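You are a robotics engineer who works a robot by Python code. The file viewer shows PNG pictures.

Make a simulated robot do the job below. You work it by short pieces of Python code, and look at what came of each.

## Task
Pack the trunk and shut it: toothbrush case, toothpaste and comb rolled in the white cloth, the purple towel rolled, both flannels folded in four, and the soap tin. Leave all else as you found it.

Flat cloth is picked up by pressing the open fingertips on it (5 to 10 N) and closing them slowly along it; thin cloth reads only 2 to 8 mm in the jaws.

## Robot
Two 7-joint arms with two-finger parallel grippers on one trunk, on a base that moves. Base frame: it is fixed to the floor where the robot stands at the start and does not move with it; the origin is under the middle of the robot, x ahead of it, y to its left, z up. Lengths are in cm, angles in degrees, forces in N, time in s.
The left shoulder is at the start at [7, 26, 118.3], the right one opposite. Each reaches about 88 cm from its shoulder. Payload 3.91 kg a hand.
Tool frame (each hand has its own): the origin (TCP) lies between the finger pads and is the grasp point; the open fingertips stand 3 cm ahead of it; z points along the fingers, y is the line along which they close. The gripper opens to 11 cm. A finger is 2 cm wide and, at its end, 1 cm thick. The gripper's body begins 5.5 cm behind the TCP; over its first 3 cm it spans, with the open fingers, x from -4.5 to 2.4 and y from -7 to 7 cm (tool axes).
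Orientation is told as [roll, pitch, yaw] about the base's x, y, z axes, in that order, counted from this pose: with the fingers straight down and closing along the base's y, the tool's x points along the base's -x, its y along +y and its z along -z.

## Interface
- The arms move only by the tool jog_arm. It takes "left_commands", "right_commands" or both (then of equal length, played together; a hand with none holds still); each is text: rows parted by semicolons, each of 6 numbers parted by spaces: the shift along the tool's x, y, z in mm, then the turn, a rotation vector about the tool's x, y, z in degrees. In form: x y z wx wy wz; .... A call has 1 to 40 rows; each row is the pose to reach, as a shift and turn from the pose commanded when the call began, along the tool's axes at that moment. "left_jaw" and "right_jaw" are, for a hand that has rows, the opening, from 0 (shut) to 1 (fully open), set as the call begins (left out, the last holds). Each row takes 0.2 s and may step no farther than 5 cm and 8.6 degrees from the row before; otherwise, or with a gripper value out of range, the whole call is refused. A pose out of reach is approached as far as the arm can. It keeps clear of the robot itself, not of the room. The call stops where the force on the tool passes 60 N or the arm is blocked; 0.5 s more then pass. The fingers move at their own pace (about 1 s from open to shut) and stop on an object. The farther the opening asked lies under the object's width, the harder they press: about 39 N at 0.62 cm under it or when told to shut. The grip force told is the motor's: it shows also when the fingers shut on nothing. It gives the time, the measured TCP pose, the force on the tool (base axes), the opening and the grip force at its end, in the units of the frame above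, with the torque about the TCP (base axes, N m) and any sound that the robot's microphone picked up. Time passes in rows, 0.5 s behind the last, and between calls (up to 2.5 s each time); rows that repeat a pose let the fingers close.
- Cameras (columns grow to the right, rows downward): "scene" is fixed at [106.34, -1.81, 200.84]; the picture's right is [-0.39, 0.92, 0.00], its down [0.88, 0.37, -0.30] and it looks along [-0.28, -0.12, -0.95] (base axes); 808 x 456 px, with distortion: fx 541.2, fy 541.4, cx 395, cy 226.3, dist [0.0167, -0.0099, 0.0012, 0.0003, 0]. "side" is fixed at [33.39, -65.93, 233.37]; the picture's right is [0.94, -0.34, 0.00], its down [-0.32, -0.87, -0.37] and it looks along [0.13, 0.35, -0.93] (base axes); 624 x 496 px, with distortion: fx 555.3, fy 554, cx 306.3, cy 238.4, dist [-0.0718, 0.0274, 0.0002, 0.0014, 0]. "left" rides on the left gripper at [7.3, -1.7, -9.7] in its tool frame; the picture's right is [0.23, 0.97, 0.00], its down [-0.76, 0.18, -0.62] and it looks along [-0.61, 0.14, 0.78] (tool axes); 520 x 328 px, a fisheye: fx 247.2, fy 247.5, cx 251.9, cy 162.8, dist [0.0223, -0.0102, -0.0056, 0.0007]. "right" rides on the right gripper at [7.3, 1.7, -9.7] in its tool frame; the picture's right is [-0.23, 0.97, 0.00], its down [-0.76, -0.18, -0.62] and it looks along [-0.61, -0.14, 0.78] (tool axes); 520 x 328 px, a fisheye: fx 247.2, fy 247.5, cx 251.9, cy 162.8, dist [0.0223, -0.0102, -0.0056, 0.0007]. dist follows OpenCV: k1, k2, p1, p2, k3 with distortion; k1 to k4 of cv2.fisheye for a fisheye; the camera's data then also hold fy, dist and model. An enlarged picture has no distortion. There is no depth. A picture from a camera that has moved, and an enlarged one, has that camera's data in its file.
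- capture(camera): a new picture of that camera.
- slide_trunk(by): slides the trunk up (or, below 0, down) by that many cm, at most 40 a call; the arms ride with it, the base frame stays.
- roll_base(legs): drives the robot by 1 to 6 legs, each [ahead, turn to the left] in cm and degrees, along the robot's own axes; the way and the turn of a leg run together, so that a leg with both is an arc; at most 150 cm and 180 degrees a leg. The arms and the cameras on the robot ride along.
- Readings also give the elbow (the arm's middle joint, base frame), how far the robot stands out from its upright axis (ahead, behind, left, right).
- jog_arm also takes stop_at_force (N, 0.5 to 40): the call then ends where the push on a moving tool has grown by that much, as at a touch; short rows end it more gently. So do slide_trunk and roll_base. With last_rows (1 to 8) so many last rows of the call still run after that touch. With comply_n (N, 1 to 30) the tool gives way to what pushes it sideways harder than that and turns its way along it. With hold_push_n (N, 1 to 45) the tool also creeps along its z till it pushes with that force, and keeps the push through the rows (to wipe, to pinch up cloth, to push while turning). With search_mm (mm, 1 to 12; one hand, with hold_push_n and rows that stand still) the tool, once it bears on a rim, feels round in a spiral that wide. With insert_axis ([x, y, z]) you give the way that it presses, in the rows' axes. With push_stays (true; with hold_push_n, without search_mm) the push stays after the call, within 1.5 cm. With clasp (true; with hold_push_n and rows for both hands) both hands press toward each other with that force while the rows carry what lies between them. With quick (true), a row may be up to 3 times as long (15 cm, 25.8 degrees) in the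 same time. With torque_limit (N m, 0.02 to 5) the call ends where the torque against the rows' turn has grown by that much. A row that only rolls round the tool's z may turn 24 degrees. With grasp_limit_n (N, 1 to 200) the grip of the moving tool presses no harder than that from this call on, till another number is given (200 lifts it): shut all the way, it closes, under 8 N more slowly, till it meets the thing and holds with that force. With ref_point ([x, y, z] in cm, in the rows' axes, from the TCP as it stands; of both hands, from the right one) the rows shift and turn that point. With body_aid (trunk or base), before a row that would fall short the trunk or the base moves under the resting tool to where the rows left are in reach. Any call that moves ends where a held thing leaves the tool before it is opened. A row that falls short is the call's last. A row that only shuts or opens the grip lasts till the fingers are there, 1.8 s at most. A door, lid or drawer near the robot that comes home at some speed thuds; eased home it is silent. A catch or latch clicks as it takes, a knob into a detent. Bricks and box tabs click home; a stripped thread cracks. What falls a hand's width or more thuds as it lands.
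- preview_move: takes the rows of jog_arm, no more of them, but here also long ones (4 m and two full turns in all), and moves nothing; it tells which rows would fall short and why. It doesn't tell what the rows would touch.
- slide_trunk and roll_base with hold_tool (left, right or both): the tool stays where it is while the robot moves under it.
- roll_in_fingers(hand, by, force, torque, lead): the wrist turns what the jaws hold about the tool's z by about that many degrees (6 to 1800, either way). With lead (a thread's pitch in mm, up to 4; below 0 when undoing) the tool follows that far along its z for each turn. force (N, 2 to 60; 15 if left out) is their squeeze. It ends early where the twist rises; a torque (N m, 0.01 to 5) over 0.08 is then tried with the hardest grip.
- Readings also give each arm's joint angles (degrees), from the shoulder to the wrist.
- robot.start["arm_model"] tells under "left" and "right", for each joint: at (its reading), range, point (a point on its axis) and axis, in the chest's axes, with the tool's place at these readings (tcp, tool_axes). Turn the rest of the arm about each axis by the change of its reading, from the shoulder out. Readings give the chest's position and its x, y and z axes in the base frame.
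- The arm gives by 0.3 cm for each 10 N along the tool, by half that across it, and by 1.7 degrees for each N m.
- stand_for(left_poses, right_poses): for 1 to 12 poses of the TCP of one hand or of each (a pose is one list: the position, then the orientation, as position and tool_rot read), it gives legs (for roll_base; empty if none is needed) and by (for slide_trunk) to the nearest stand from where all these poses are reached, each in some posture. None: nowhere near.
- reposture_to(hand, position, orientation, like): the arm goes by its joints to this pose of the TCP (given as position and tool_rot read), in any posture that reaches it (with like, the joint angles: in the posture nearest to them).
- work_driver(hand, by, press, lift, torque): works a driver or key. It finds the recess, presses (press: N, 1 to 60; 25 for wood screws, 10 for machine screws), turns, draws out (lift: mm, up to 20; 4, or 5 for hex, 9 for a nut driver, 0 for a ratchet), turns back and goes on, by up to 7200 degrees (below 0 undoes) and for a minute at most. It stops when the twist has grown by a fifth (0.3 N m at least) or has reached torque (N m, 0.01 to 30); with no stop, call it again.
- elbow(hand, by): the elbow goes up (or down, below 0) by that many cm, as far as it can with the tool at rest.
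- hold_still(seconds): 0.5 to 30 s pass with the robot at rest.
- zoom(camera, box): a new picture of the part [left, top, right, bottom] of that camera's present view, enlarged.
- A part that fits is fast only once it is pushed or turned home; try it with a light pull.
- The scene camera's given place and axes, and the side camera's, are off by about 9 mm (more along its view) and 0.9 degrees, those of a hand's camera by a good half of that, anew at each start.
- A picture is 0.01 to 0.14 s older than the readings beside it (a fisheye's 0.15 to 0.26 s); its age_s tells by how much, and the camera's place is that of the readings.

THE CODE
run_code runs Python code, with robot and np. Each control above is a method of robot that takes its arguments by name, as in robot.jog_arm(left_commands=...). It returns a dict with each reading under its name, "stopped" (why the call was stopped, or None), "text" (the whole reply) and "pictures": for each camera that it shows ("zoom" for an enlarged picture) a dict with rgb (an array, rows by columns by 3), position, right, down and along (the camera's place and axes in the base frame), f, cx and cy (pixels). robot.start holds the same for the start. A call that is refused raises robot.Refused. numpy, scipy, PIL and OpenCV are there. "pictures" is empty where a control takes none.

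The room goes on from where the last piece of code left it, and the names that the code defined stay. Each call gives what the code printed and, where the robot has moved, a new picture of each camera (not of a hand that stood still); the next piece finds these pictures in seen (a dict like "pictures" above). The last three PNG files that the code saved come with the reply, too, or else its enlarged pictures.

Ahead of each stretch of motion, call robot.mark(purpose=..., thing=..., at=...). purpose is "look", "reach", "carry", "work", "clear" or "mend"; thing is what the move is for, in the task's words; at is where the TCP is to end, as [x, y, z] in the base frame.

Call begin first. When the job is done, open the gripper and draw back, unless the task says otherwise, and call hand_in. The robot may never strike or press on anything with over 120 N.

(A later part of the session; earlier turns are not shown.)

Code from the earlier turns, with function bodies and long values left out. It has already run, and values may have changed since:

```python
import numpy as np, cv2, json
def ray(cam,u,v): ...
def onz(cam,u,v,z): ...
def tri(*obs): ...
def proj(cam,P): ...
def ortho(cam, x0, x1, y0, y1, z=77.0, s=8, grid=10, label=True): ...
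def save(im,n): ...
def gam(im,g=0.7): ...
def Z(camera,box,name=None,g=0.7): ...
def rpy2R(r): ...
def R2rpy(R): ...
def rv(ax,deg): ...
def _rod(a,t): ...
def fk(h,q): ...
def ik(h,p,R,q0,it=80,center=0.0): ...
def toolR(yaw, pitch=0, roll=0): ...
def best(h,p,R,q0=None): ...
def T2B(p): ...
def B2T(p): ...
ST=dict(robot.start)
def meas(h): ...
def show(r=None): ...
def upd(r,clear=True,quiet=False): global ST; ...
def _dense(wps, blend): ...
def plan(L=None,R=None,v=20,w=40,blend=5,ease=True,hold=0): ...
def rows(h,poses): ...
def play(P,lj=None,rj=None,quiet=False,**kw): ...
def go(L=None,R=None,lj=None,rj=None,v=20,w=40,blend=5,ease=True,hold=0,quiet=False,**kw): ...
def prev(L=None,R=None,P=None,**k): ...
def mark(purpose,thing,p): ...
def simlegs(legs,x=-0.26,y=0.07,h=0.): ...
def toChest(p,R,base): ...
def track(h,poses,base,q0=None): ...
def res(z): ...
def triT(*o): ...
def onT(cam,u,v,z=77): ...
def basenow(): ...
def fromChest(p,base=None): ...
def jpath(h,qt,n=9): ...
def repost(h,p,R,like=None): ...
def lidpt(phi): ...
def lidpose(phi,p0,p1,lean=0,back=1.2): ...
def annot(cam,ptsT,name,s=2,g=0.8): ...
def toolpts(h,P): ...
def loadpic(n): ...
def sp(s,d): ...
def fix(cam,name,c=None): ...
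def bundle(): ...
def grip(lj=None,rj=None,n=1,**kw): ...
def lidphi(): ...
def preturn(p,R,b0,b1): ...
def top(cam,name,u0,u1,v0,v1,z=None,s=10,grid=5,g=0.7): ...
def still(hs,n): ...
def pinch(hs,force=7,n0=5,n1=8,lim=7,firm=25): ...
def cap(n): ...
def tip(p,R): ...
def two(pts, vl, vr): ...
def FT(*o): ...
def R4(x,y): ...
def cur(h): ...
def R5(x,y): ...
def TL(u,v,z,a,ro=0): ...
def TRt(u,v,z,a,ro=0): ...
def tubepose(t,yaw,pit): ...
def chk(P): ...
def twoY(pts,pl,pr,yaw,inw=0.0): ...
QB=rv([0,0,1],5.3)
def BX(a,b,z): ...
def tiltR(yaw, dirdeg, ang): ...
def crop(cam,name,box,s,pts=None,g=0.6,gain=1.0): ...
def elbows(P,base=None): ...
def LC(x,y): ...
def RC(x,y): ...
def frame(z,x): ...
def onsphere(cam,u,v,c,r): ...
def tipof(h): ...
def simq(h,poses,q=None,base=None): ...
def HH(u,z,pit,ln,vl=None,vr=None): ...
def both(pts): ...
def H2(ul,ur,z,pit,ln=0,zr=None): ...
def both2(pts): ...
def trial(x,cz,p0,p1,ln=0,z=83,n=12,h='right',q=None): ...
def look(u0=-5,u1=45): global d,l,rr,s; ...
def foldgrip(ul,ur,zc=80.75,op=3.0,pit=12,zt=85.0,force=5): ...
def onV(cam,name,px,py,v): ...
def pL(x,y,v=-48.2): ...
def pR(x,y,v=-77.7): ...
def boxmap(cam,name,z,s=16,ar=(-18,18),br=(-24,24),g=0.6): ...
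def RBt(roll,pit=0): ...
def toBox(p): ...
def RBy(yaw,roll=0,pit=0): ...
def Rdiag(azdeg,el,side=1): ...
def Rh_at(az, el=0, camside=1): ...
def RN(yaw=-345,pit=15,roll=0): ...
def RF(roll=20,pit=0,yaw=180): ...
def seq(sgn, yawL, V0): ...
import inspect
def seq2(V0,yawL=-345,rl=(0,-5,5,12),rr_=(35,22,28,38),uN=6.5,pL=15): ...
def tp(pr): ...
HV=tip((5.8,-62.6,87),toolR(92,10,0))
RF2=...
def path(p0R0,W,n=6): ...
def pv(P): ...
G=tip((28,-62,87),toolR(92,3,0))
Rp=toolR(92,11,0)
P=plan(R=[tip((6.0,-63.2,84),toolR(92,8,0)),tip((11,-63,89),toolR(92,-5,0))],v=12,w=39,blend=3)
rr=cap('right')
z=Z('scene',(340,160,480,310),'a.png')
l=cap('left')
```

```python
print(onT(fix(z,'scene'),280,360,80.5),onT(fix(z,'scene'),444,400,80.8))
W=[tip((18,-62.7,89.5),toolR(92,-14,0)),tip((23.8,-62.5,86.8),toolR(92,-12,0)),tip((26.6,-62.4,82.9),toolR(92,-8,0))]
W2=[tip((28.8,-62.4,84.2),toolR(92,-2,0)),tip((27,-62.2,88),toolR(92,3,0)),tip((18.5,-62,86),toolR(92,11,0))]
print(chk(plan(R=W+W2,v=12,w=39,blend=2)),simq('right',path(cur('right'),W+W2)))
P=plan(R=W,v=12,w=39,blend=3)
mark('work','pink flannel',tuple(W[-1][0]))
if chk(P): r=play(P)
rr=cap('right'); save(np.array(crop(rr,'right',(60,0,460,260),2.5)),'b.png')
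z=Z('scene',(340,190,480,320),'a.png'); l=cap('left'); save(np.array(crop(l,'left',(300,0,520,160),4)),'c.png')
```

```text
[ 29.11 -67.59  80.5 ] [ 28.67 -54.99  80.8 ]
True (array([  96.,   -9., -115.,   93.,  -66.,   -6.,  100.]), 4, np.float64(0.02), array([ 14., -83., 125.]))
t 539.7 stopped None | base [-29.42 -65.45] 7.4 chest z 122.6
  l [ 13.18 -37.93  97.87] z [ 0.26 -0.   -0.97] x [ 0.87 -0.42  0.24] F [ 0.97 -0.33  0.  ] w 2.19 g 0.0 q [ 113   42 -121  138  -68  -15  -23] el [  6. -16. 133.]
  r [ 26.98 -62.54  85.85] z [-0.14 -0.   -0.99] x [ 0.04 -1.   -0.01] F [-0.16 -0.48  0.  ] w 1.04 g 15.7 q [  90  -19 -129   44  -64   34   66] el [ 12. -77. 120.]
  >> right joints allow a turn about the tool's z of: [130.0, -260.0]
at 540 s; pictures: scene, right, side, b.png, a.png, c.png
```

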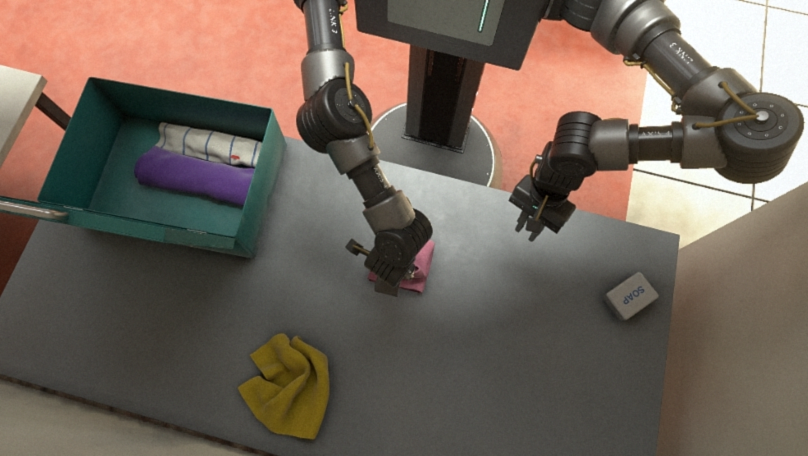

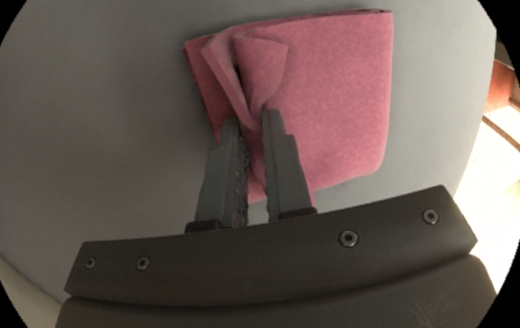

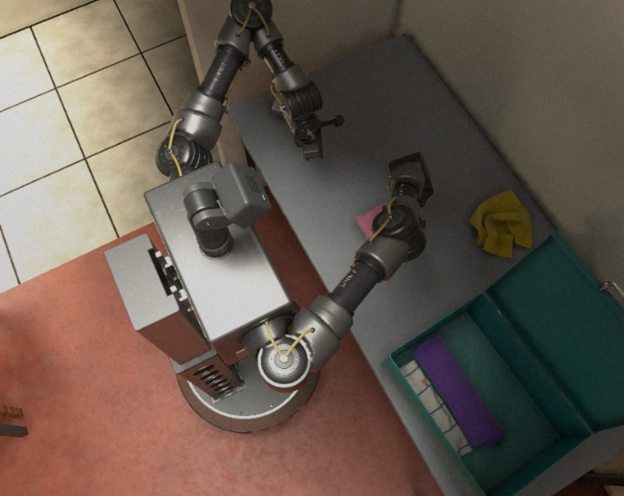

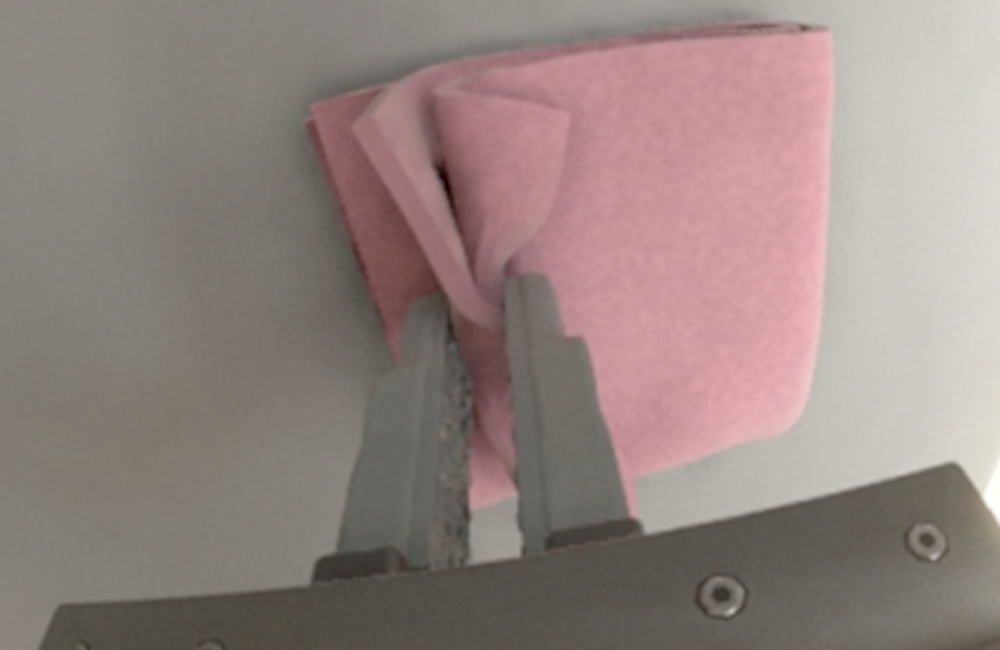

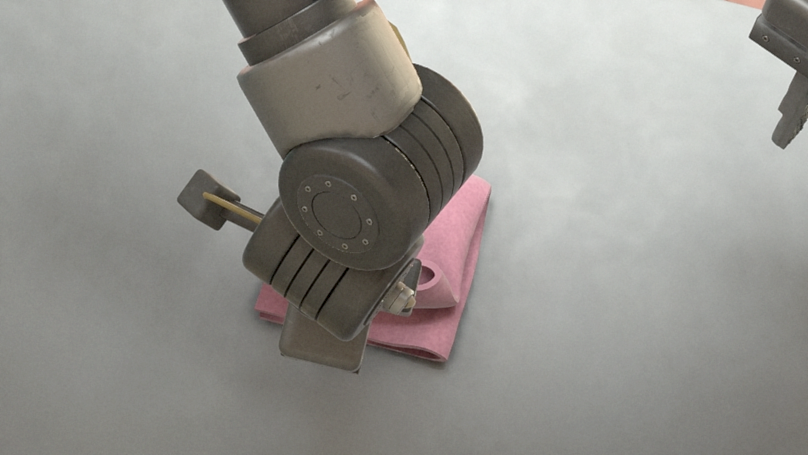

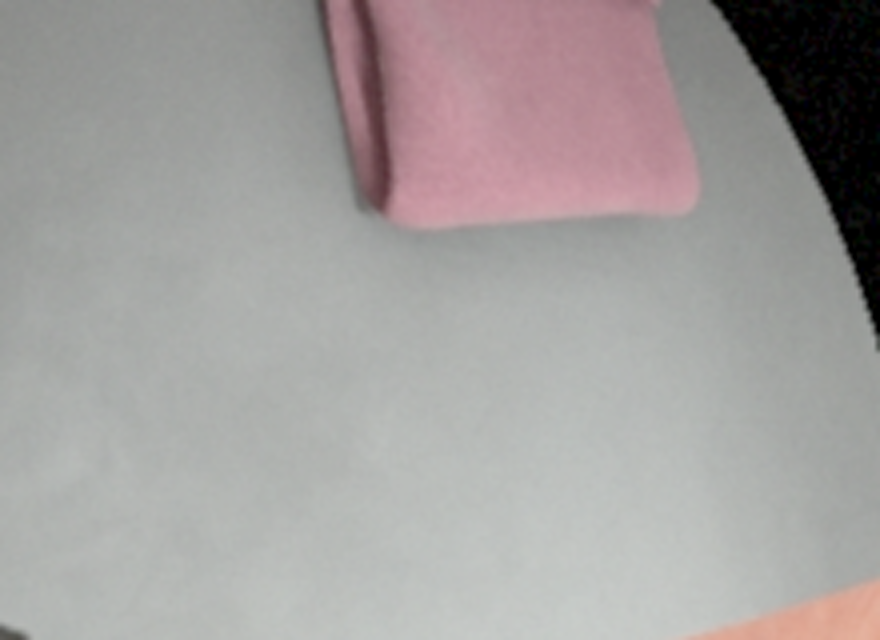

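```python
W2=[tip((28.6,-62.4,83.0),toolR(92,-1,0)),tip((31.2,-62.4,83.6),toolR(92,8,0)),tip((30,-62.2,88),toolR(92,9,0)),tip((22,-62,88.5),toolR(92,11,0)),tip((17.3,-62,86),toolR(92,12,0))]
P=plan(R=W2,v=13,w=39,blend=2); P['right']=[cur('right')]*2+P['right']
print(simq('right',P['right']))
mark('clear','pink flannel',tuple(W2[-1][0]))
if chk(P): r=play(P,None,2.8)
rr=cap('right'); save(np.array(crop(rr,'right',(60,0,460,260),2.5)),'b.png')
z=Z('scene',(340,190,480,320),'a.png'); z2=Z('side',(340,180,430,270))
save(np.hstack([top(z,'scene',12,34,-72,-52,81.5,s=20,grid=2),top(z2,'side',12,34,-72,-52,81.5,s=20,grid=2),top(rr,'right',12,34,-72,-52,81.5,s=20,grid=2)]),'c.png')
```

```text
(array([  97.,   -9., -115.,   97.,  -66.,   -8.,  103.]), 4, np.float64(0.01), array([ 14., -83., 126.]))
t 542.9 stopped None | base [-29.42 -65.45] 7.4 chest z 122.6
  l [ 13.17 -37.93  97.87] z [ 0.26 -0.   -0.97] x [ 0.87 -0.42  0.24] F [ 1.3  -0.07  0.  ] w 2.19 g 0.1 q [ 113   42 -121  138  -68  -15  -23] el [  6. -16. 133.]
  r [ 16.73 -61.97  88.87] z [ 0.21  0.   -0.98] x [ 0.03 -1.    0.01] F [ 0.23 -0.53 -0.4 ] w 2.85 g 0.1 q [  95   -9 -114   96  -68   -9  103] el [ 14. -83. 125.]
  >> right joints allow a turn about the tool's z of: [70.0, -200.0]
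at 543 s; pictures: scene, right, side, b.png, a.png, c.png
```

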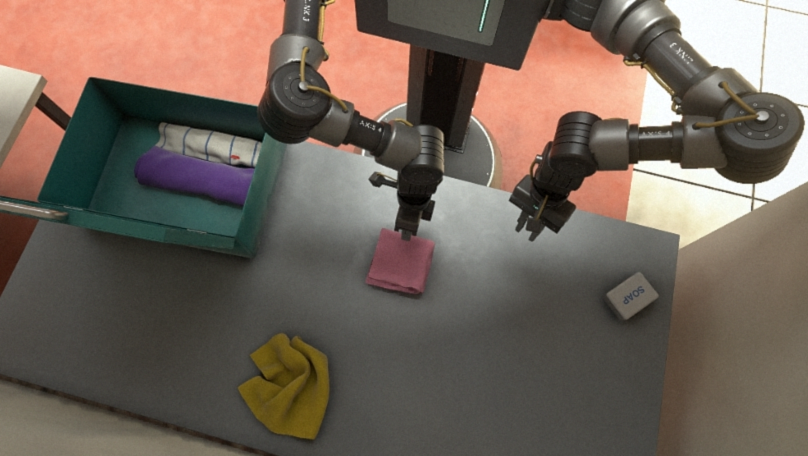

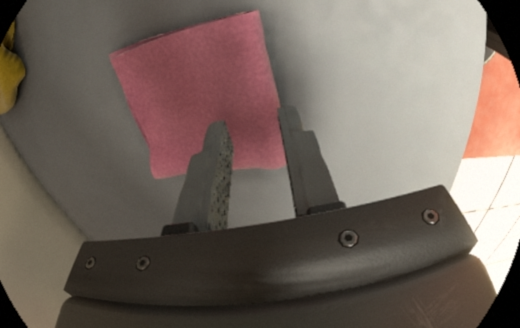

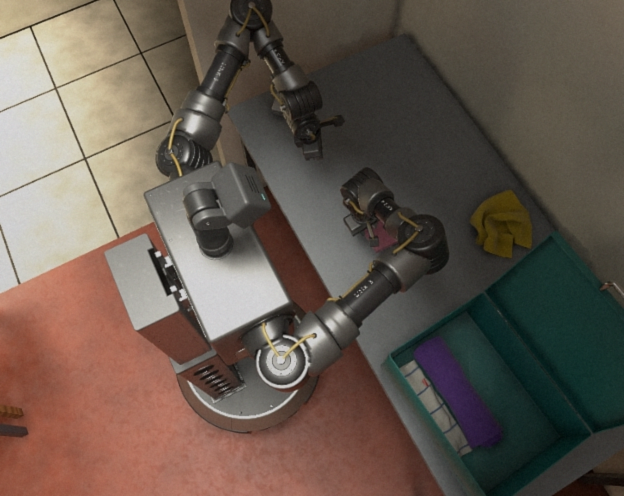

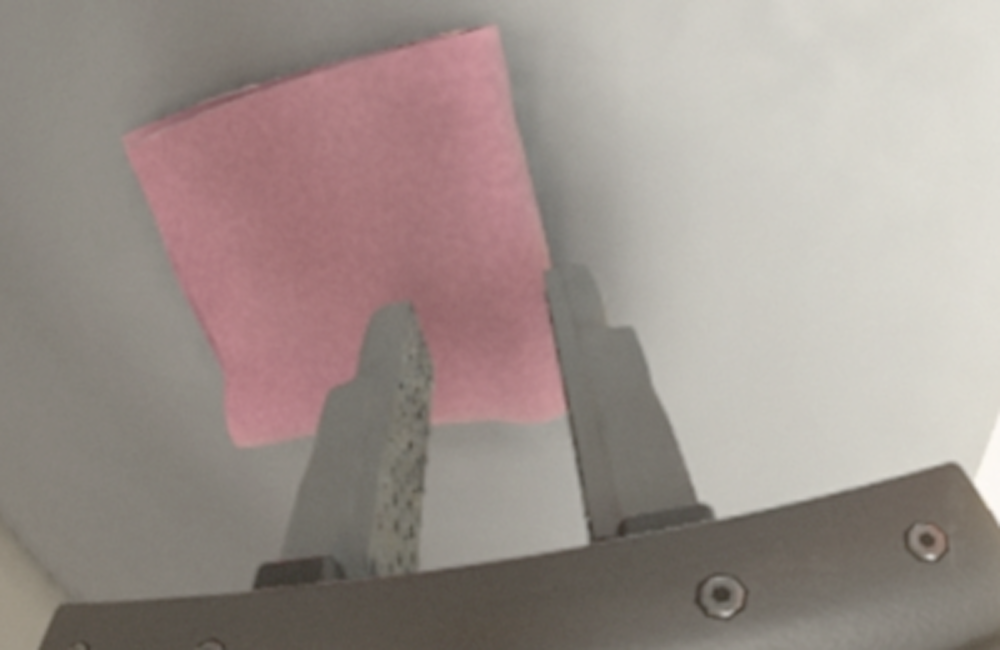

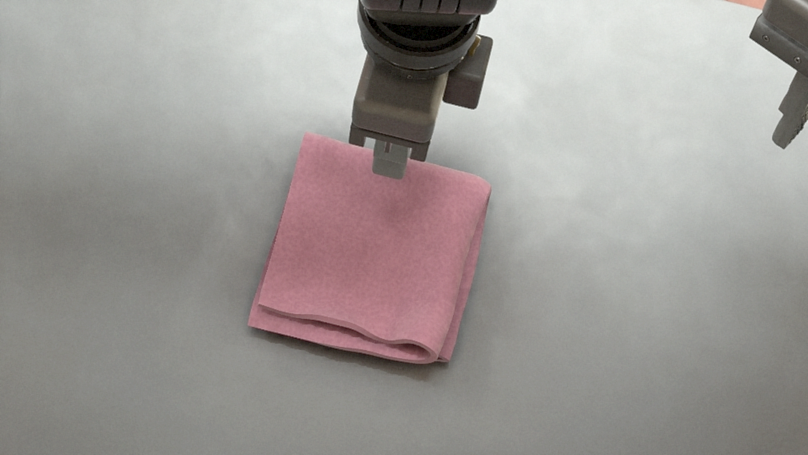

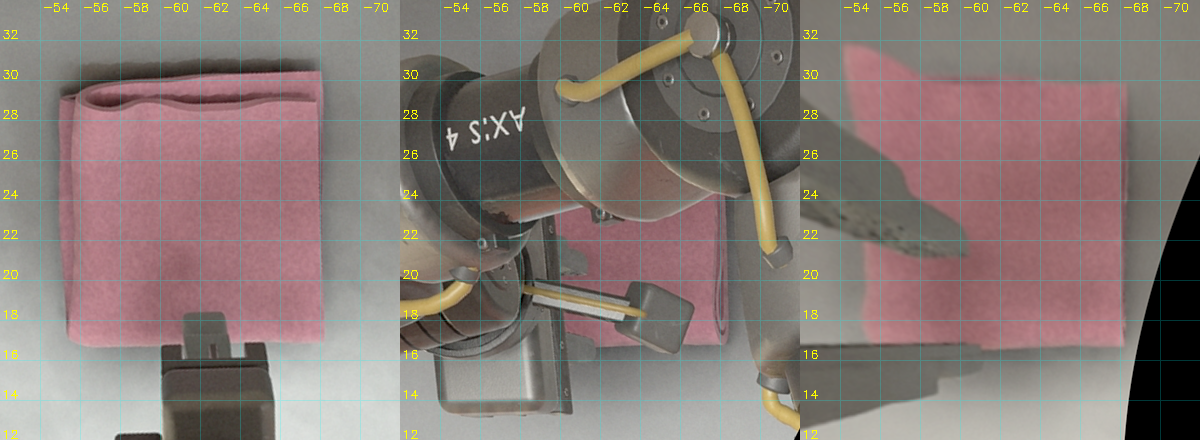

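```python
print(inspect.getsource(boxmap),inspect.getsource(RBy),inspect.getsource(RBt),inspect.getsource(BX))
zb=Z('side',(380,260,580,490)); zs=Z('scene',(30,70,290,265))
save(np.hstack([boxmap(zb,'side',80.8),boxmap(zs,'scene',80.8)]),'a.png')
Rp=toolR(92,15,0)
PK=tip((18.4,-61.6,80.8),Rp)
A0=7.3
def RBx(pit,roll): return QB@toolR(0,pit,roll)
WC=[tip((20,-62,88),toolR(92,8,0)),tip((22,-68,103),toolR(75,5,0)),tip((24,-90,114),toolR(40,5,0)),tip(BX(A0-1,-10,112),RBx(6,-5)),tip(BX(A0,-17.5,100),RBx(6,-8)),tip(BX(A0,-18,93.5),RBx(6,-10))]
WD=[tip(BX(A0,-13.5,90),RBx(6,-15)),tip(BX(A0,-9.5,85.5),RBx(6,-22)),tip(BX(A0,-8,82.3),RBx(6,-25))]
P=plan(R=[PK]+WC+WD,v=20,w=39,blend=3); print(chk(P)); elbows(P)
```

```text
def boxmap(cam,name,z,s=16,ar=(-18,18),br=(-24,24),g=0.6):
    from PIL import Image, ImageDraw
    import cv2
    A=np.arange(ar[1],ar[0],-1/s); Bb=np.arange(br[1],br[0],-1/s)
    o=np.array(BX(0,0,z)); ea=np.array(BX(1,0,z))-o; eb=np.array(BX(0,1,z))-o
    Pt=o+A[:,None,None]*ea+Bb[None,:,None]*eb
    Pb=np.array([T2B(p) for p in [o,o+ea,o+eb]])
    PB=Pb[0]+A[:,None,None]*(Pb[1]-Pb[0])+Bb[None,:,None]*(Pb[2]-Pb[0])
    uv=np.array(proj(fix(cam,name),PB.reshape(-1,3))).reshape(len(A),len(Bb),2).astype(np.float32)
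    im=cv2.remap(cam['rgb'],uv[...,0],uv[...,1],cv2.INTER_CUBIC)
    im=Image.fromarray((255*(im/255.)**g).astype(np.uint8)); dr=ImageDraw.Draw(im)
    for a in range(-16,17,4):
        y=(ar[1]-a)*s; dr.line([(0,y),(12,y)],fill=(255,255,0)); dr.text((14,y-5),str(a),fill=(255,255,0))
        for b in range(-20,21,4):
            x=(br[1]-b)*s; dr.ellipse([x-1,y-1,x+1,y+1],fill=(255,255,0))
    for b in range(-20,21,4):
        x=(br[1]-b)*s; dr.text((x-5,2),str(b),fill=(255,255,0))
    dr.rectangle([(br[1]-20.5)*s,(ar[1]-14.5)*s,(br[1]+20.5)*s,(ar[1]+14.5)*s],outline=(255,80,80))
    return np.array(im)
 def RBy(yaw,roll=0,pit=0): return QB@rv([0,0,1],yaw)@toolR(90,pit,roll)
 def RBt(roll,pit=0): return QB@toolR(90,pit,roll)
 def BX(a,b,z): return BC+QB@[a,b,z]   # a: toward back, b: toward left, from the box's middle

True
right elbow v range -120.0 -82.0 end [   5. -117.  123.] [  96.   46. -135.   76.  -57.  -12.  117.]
at 543 s; pictures: scene, side, a.png
```

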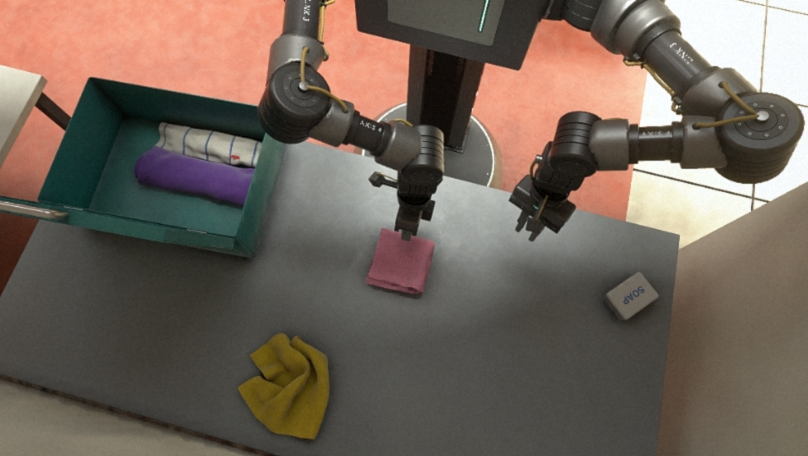

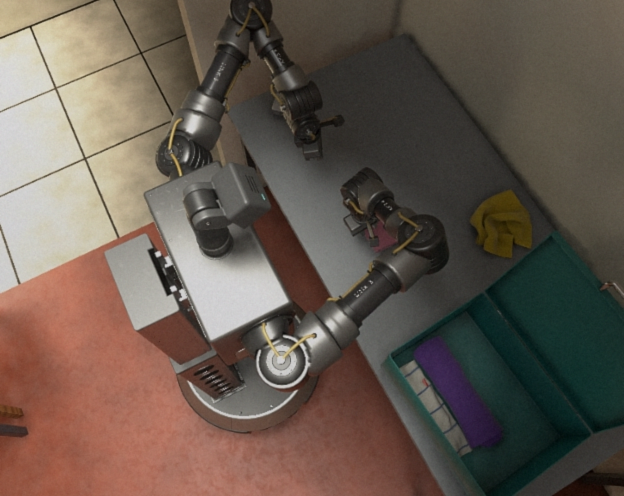

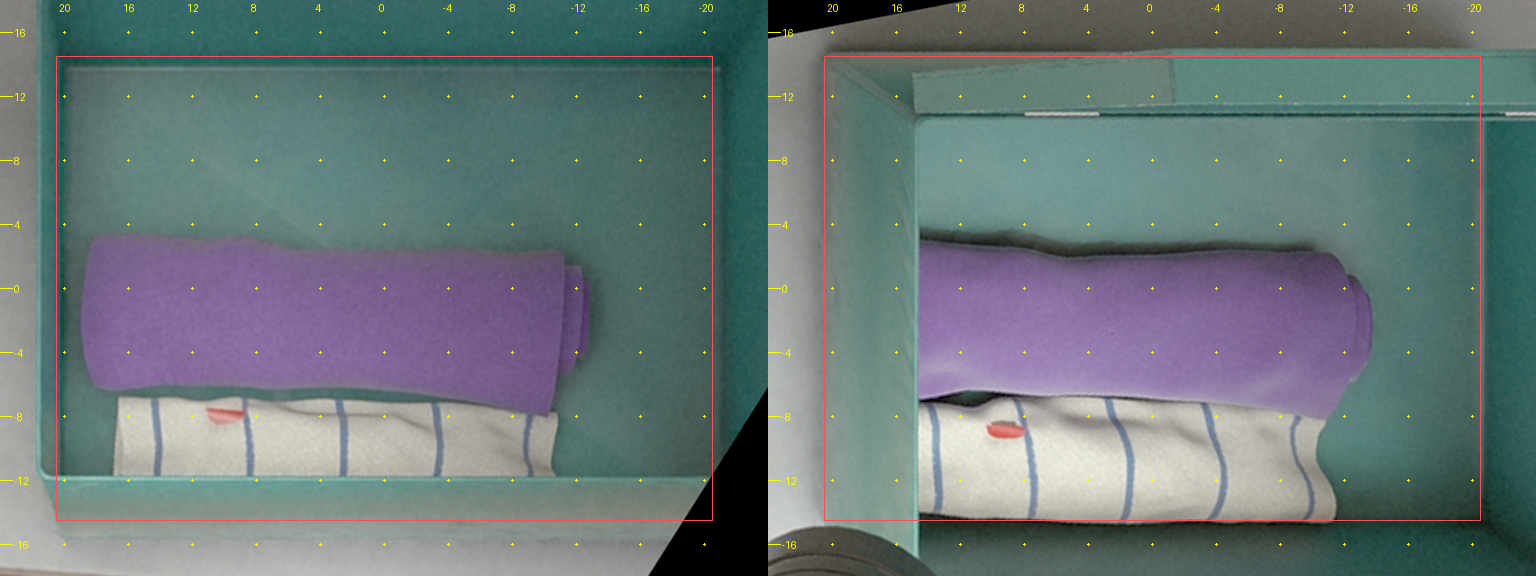

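```python
Rp=toolR(92,15,0); PK=tip((18.3,-61.7,81.0),Rp)
mark('reach','pink flannel',tuple(PK[0]))
r=go(R=[tip((18.2,-61.7,84),Rp),PK],rj=4.5,v=8,blend=1,quiet=True); print(ST['right_force'],ST['right_grip_width'])
mark('work','pink flannel',tuple(PK[0]))
r=pinch(['right'],force=5,n0=2,n1=9,lim=9)
r=grip(None,0,n=2,grasp_limit_n=16)
rr=cap('right'); save(np.array(crop(rr,'right',(60,0,460,260),2.5)),'b.png')
z=Z('scene',(340,190,480,320),'a.png')
```

```text
[0.0, -0.2, 0.4] 4.45
pressed [('right', np.float64(83.77), 1.9)]
closed [('right', np.float64(83.63), 5.5, 1.31, 6.8)]
t 550.0 stopped None | base [-29.43 -65.45] 7.4 chest z 122.6
  l [ 13.12 -37.92  97.89] z [ 0.26 -0.   -0.97] x [ 0.87 -0.42  0.24] F [ 0.98 -0.23  0.2 ] w 2.19 g 0.1 q [ 113   42 -121  138  -68  -15  -23] el [  6. -16. 133.]
  r [ 17.6  -61.63  83.81] z [ 0.26  0.   -0.96] x [ 0.04 -1.    0.01] F [0.35 0.36 5.8 ] w 1.12 g 13.3 q [  89  -11 -118   91  -65  -16  100] el [ 14. -82. 121.]
  >> right joints allow a turn about the tool's z of: [80.0, -280.0]
at 550 s; pictures: scene, right, side, b.png, a.png
```

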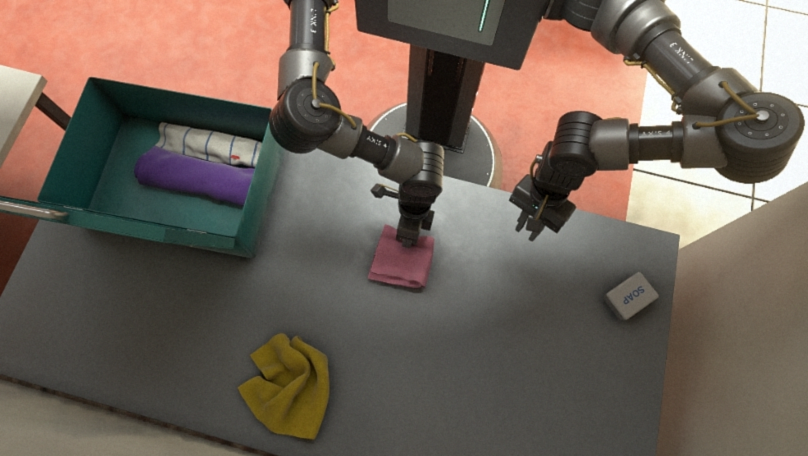

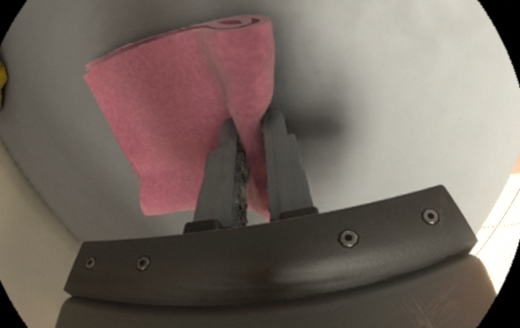

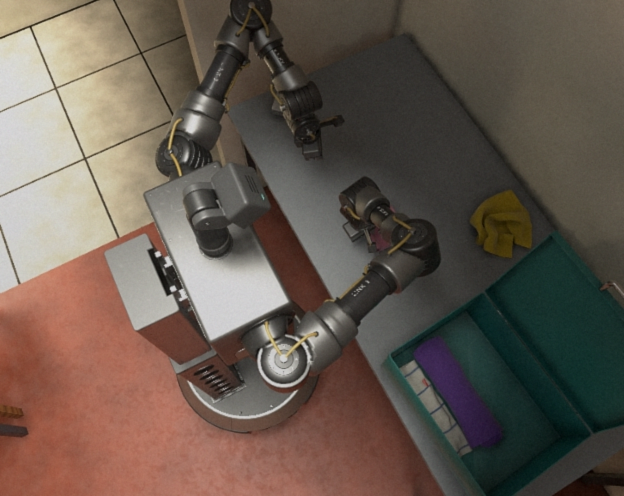

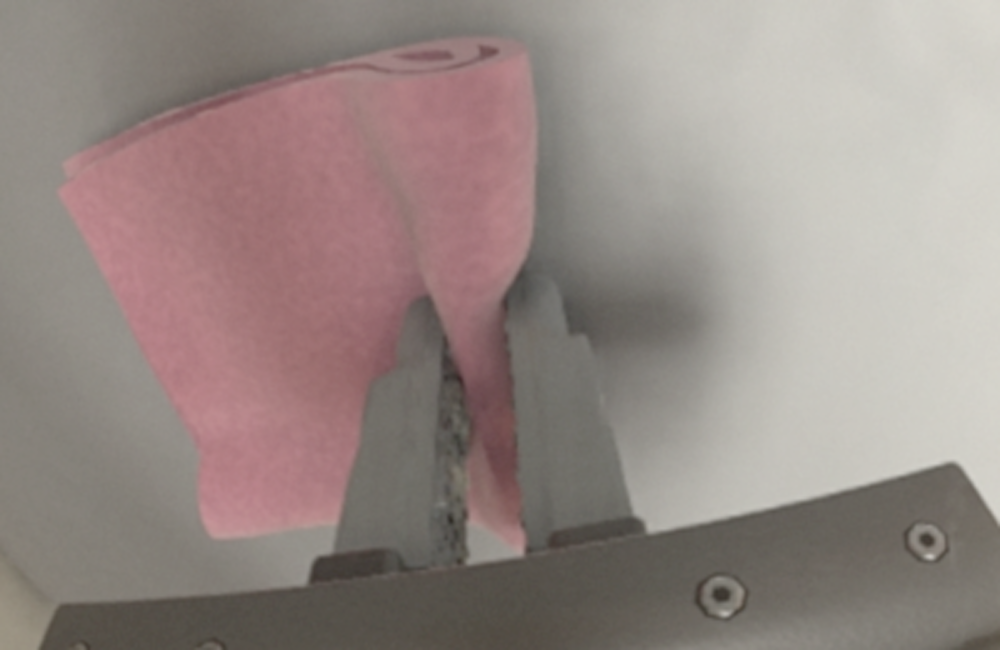

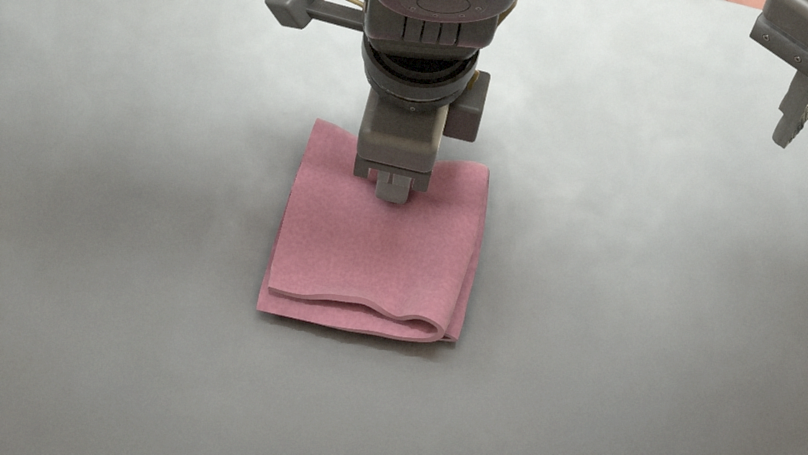

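```python
mark('carry','pink flannel',tuple(tip(BX(7,-8,82.3),RBx(6,-25))[0]))
P=plan(R=[tip((19.5,-61.7,86),toolR(92,17,0)),tip((22,-63,94),toolR(88,15,0)),tip((23,-70,104),toolR(72,10,0))],v=14,w=39,blend=4)
if chk(P): r=play(P)
rr=cap('right'); save(np.array(crop(rr,'right',(60,0,460,260),2.5)),'b.png')
z=Z('scene',(300,150,440,280),'a.png'); l=cap('left'); save(np.array(crop(l,'left',(360,0,520,200),4)),'c.png')
```

```text
t 552.7 stopped None | base [-29.42 -65.45] 7.4 chest z 122.73
  l [ 13.17 -37.94  97.88] z [ 0.26 -0.   -0.97] x [ 0.87 -0.42  0.24] F [ 1.24 -0.57  0.3 ] w 2.19 g 0.2 q [ 113   42 -121  138  -68  -15  -23] el [  6. -16. 133.]
  r [ 22.49 -69.93 106.96] z [ 0.17 -0.   -0.99] x [-0.31 -0.95 -0.05] F [ 0.2  -0.03 -0.6 ] w 0.99 g 14.4 q [ 116    5 -108   99  -71   14  112] el [ 12. -92. 139.]
  >> right joints allow a turn about the tool's z of: [60.0, -300.0]
at 553 s; pictures: scene, right, side, b.png, a.png, c.png
```

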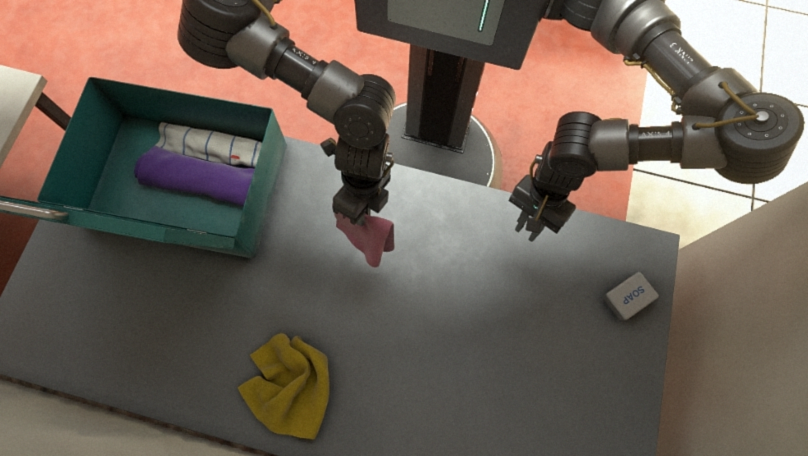

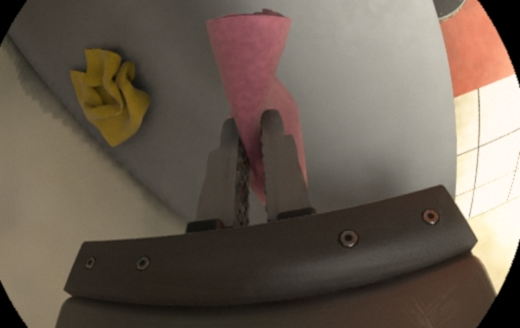

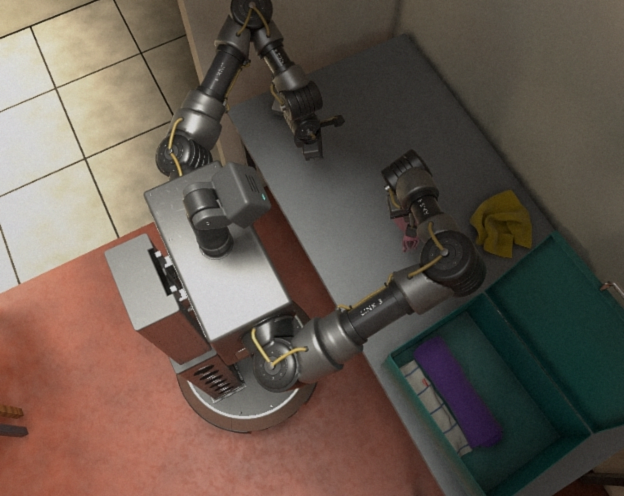

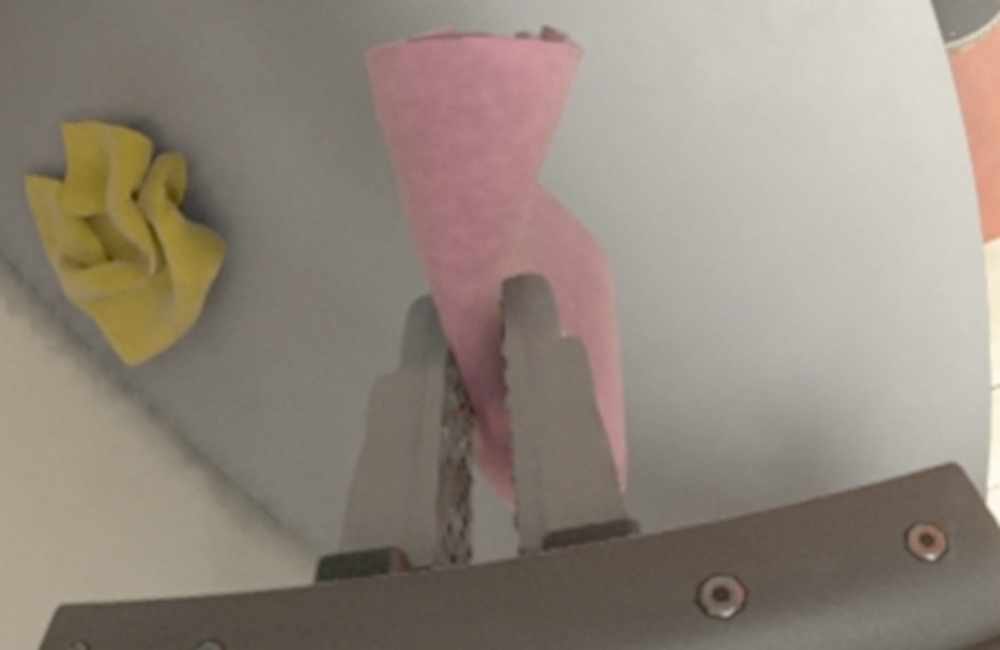

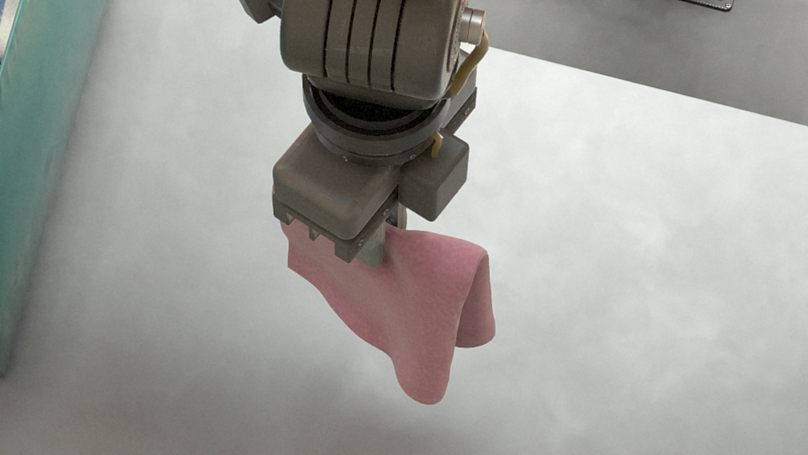

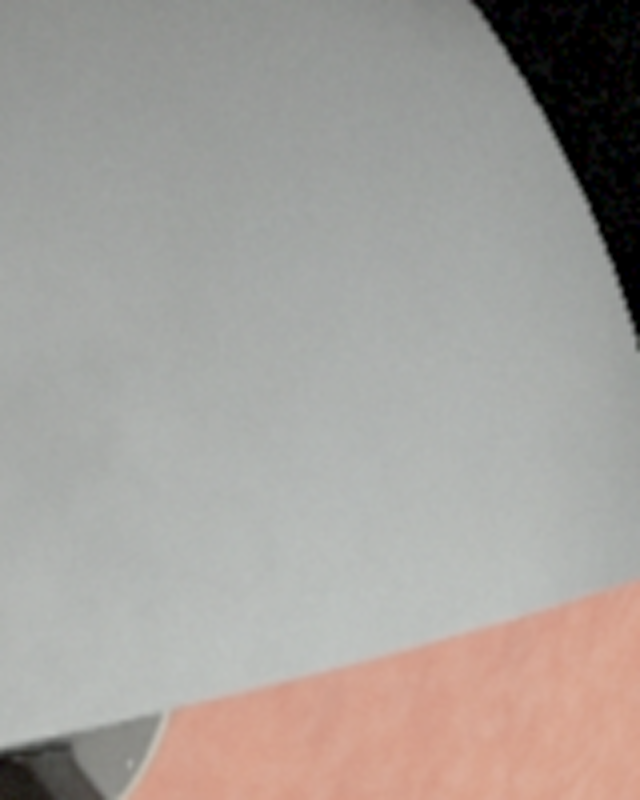

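```python
T,Rn=tipof('right'),cur('right')[1]
def loc(p): return (rv([0,0,1],-(72-90))@(np.array(p)-T)).round(1)
for zz in(92,93,94):
    print(zz,'crease side',loc(onT(fix(z,'scene'),432,403,zz)),loc(onT(fix(z,'scene'),488,344,zz)),'open side',loc(onT(fix(rr,'right'),207,19,zz)),loc(onT(fix(rr,'right'),292,17,zz)),loc(onT(fix(z,'scene'),289,266,zz)))
z2=Z('side',(370,200,450,270),'b.png'); z3=Z('right',(170,0,350,120),'a.png')
```

```text
92 crease side [  3.5   5.8 -12. ] [ -1.4   6.5 -12. ] open side [  5.   -5.5 -12. ] [ -2.8  -3.9 -12. ] [  1.4  -6.2 -12. ]
93 crease side [  3.7   5.9 -11. ] [ -1.1   6.7 -11. ] open side [  4.6  -5.6 -11. ] [ -2.8  -4.1 -11. ] [  1.6  -5.9 -11. ]
94 crease side [  3.9   6.1 -10. ] [ -0.9   6.8 -10. ] open side [  4.3  -5.7 -10. ] [ -2.9  -4.2 -10. ] [  1.8  -5.7 -10. ]
at 555 s; pictures: b.png, a.png
```

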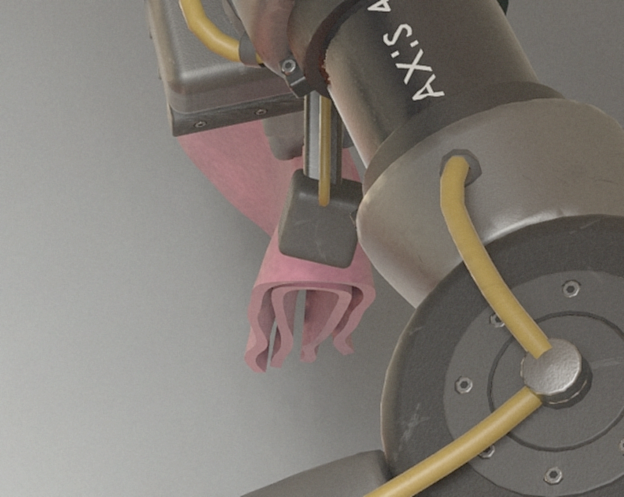

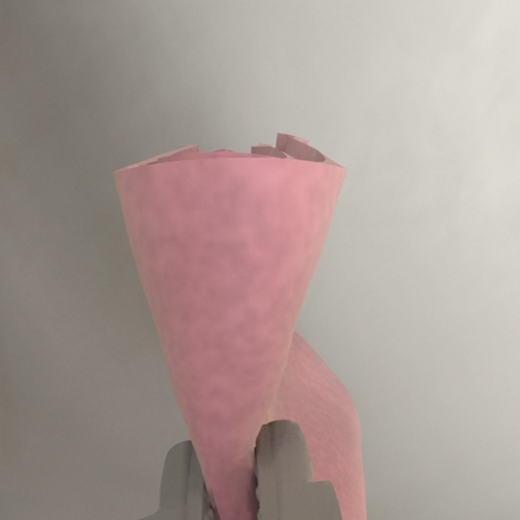

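```python
A0=7.0
WC=[tip((23,-84,112),toolR(48,6,0)),tip((24,-104,114),toolR(22,6,-5)),tip(BX(A0-1.2,-12,111),RBx(6,-12)),tip(BX(A0-0.6,-14,102),RBx(5,-16)),tip(BX(A0,-16.3,94.5),RBx(4,-20))]
WD=[tip(BX(A0,-12.5,90.5),RBx(4,-25)),tip(BX(A0,-7.5,86),RBx(4,-32)),tip(BX(A0,-4.5,82.6),RBx(4,-36))]
print(chk(plan(R=WC+WD,v=20,w=39,blend=3)))
P=plan(R=WC,v=19,w=39,blend=5); elbows(P)
if chk(P): r=play(P)
rr=cap('right'); save(np.array(crop(rr,'right',(60,0,460,260),2.5)),'b.png')
z=Z('scene',(30,70,230,250),'a.png'); z2=Z('side',(430,340,590,496),'c.png')
```

```text
True
right elbow v range -120.0 -93.0 end [   2. -119.  130.] [ 111.   49. -141.   64.  -63.    6.   99.]
t 559.8 stopped None | base [-29.43 -65.45] 7.4 chest z 122.77
  l [ 13.18 -37.95  97.88] z [ 0.26 -0.   -0.96] x [ 0.87 -0.42  0.24] F [ 1.24 -0.57 -0.1 ] w 2.19 g 0.0 q [ 113   42 -121  138  -68  -15  -23] el [  6. -16. 133.]
  r [  27.43 -130.63   97.25] z [ 0.1  -0.33 -0.94] x [-0.99 -0.12 -0.07] F [ 0.34 -0.45 -0.8 ] w 0.97 g 14.4 q [ 106   52 -129   61  -69    1   94] el [   2. -120.  128.]
  >> right joints allow a turn about the tool's z of: [80.0, -270.0]
at 561 s; pictures: scene, right, side, b.png, a.png, c.png
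```

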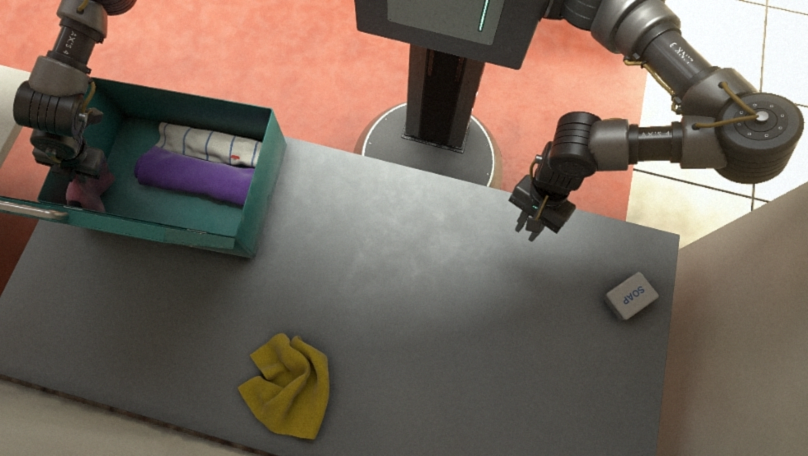

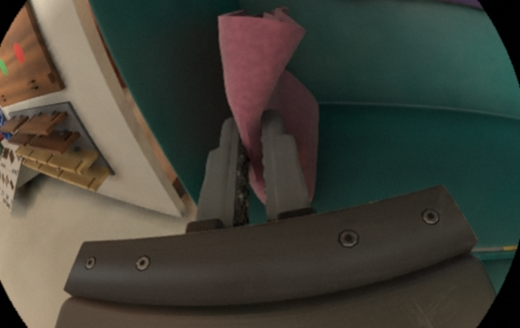

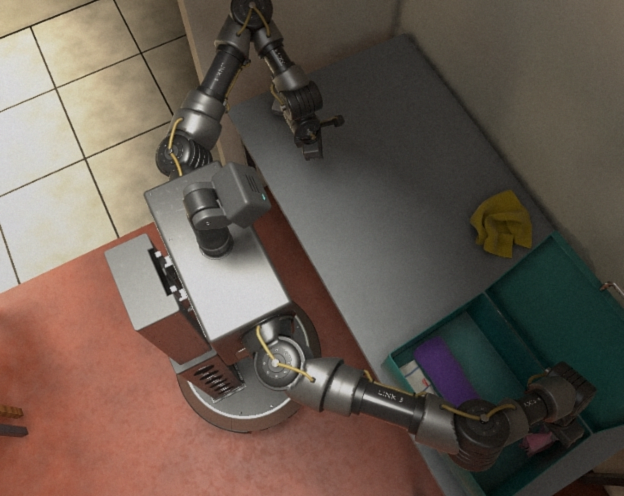

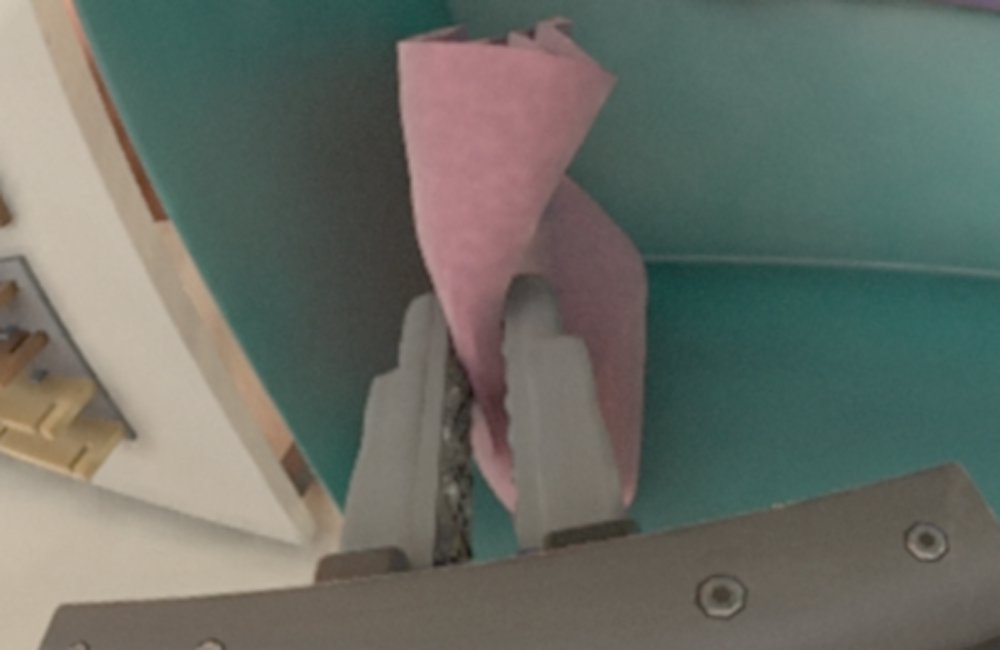

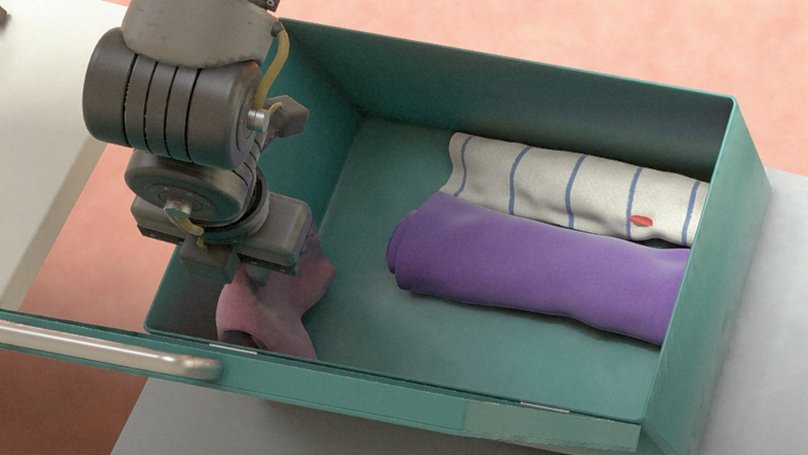

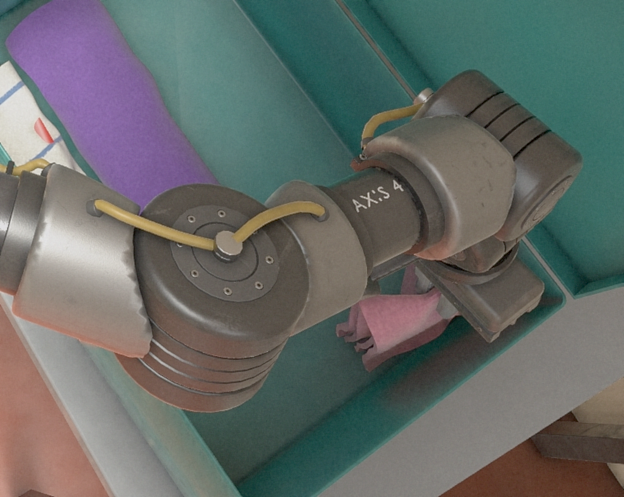

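```python
WD=[tip(BX(A0,-15.6,92),RBx(4,-24)),tip(BX(A0,-11.5,89),RBx(4,-30)),tip(BX(A0+0.2,-7,85.8),RBx(4,-36)),tip(BX(A0+0.3,-4.6,83.0),RBx(4,-40))]
P=plan(R=WD,v=10,w=39,blend=2)
if chk(P): r=play(P)
rr=cap('right'); save(np.array(crop(rr,'right',(60,0,460,260),2.5)),'b.png')
z=Z('scene',(30,70,230,250),'a.png'); z2=Z('side',(430,340,590,496),'c.png')
```

```text
t 563.5 stopped None | base [-29.42 -65.45] 7.4 chest z 122.6
  l [ 13.18 -37.96  97.88] z [ 0.26 -0.   -0.96] x [ 0.87 -0.42  0.24] F [ 0.98 -0.23 -0.1 ] w 2.19 g 0.0 q [ 113   42 -121  138  -68  -15  -23] el [  6. -16. 133.]
  r [  26.47 -117.94   85.3 ] z [ 0.13 -0.63 -0.76] x [-0.99 -0.14 -0.06] F [-0.47 -0.54 -0.4 ] w 0.97 g 13.6 q [  89   38 -126   78  -76  -28  130] el [   9. -113.  120.]
  >> right joints allow a turn about the tool's z of: [40.0, -310.0]
at 563 s; pictures: scene, right, side, b.png, a.png, c.png
```

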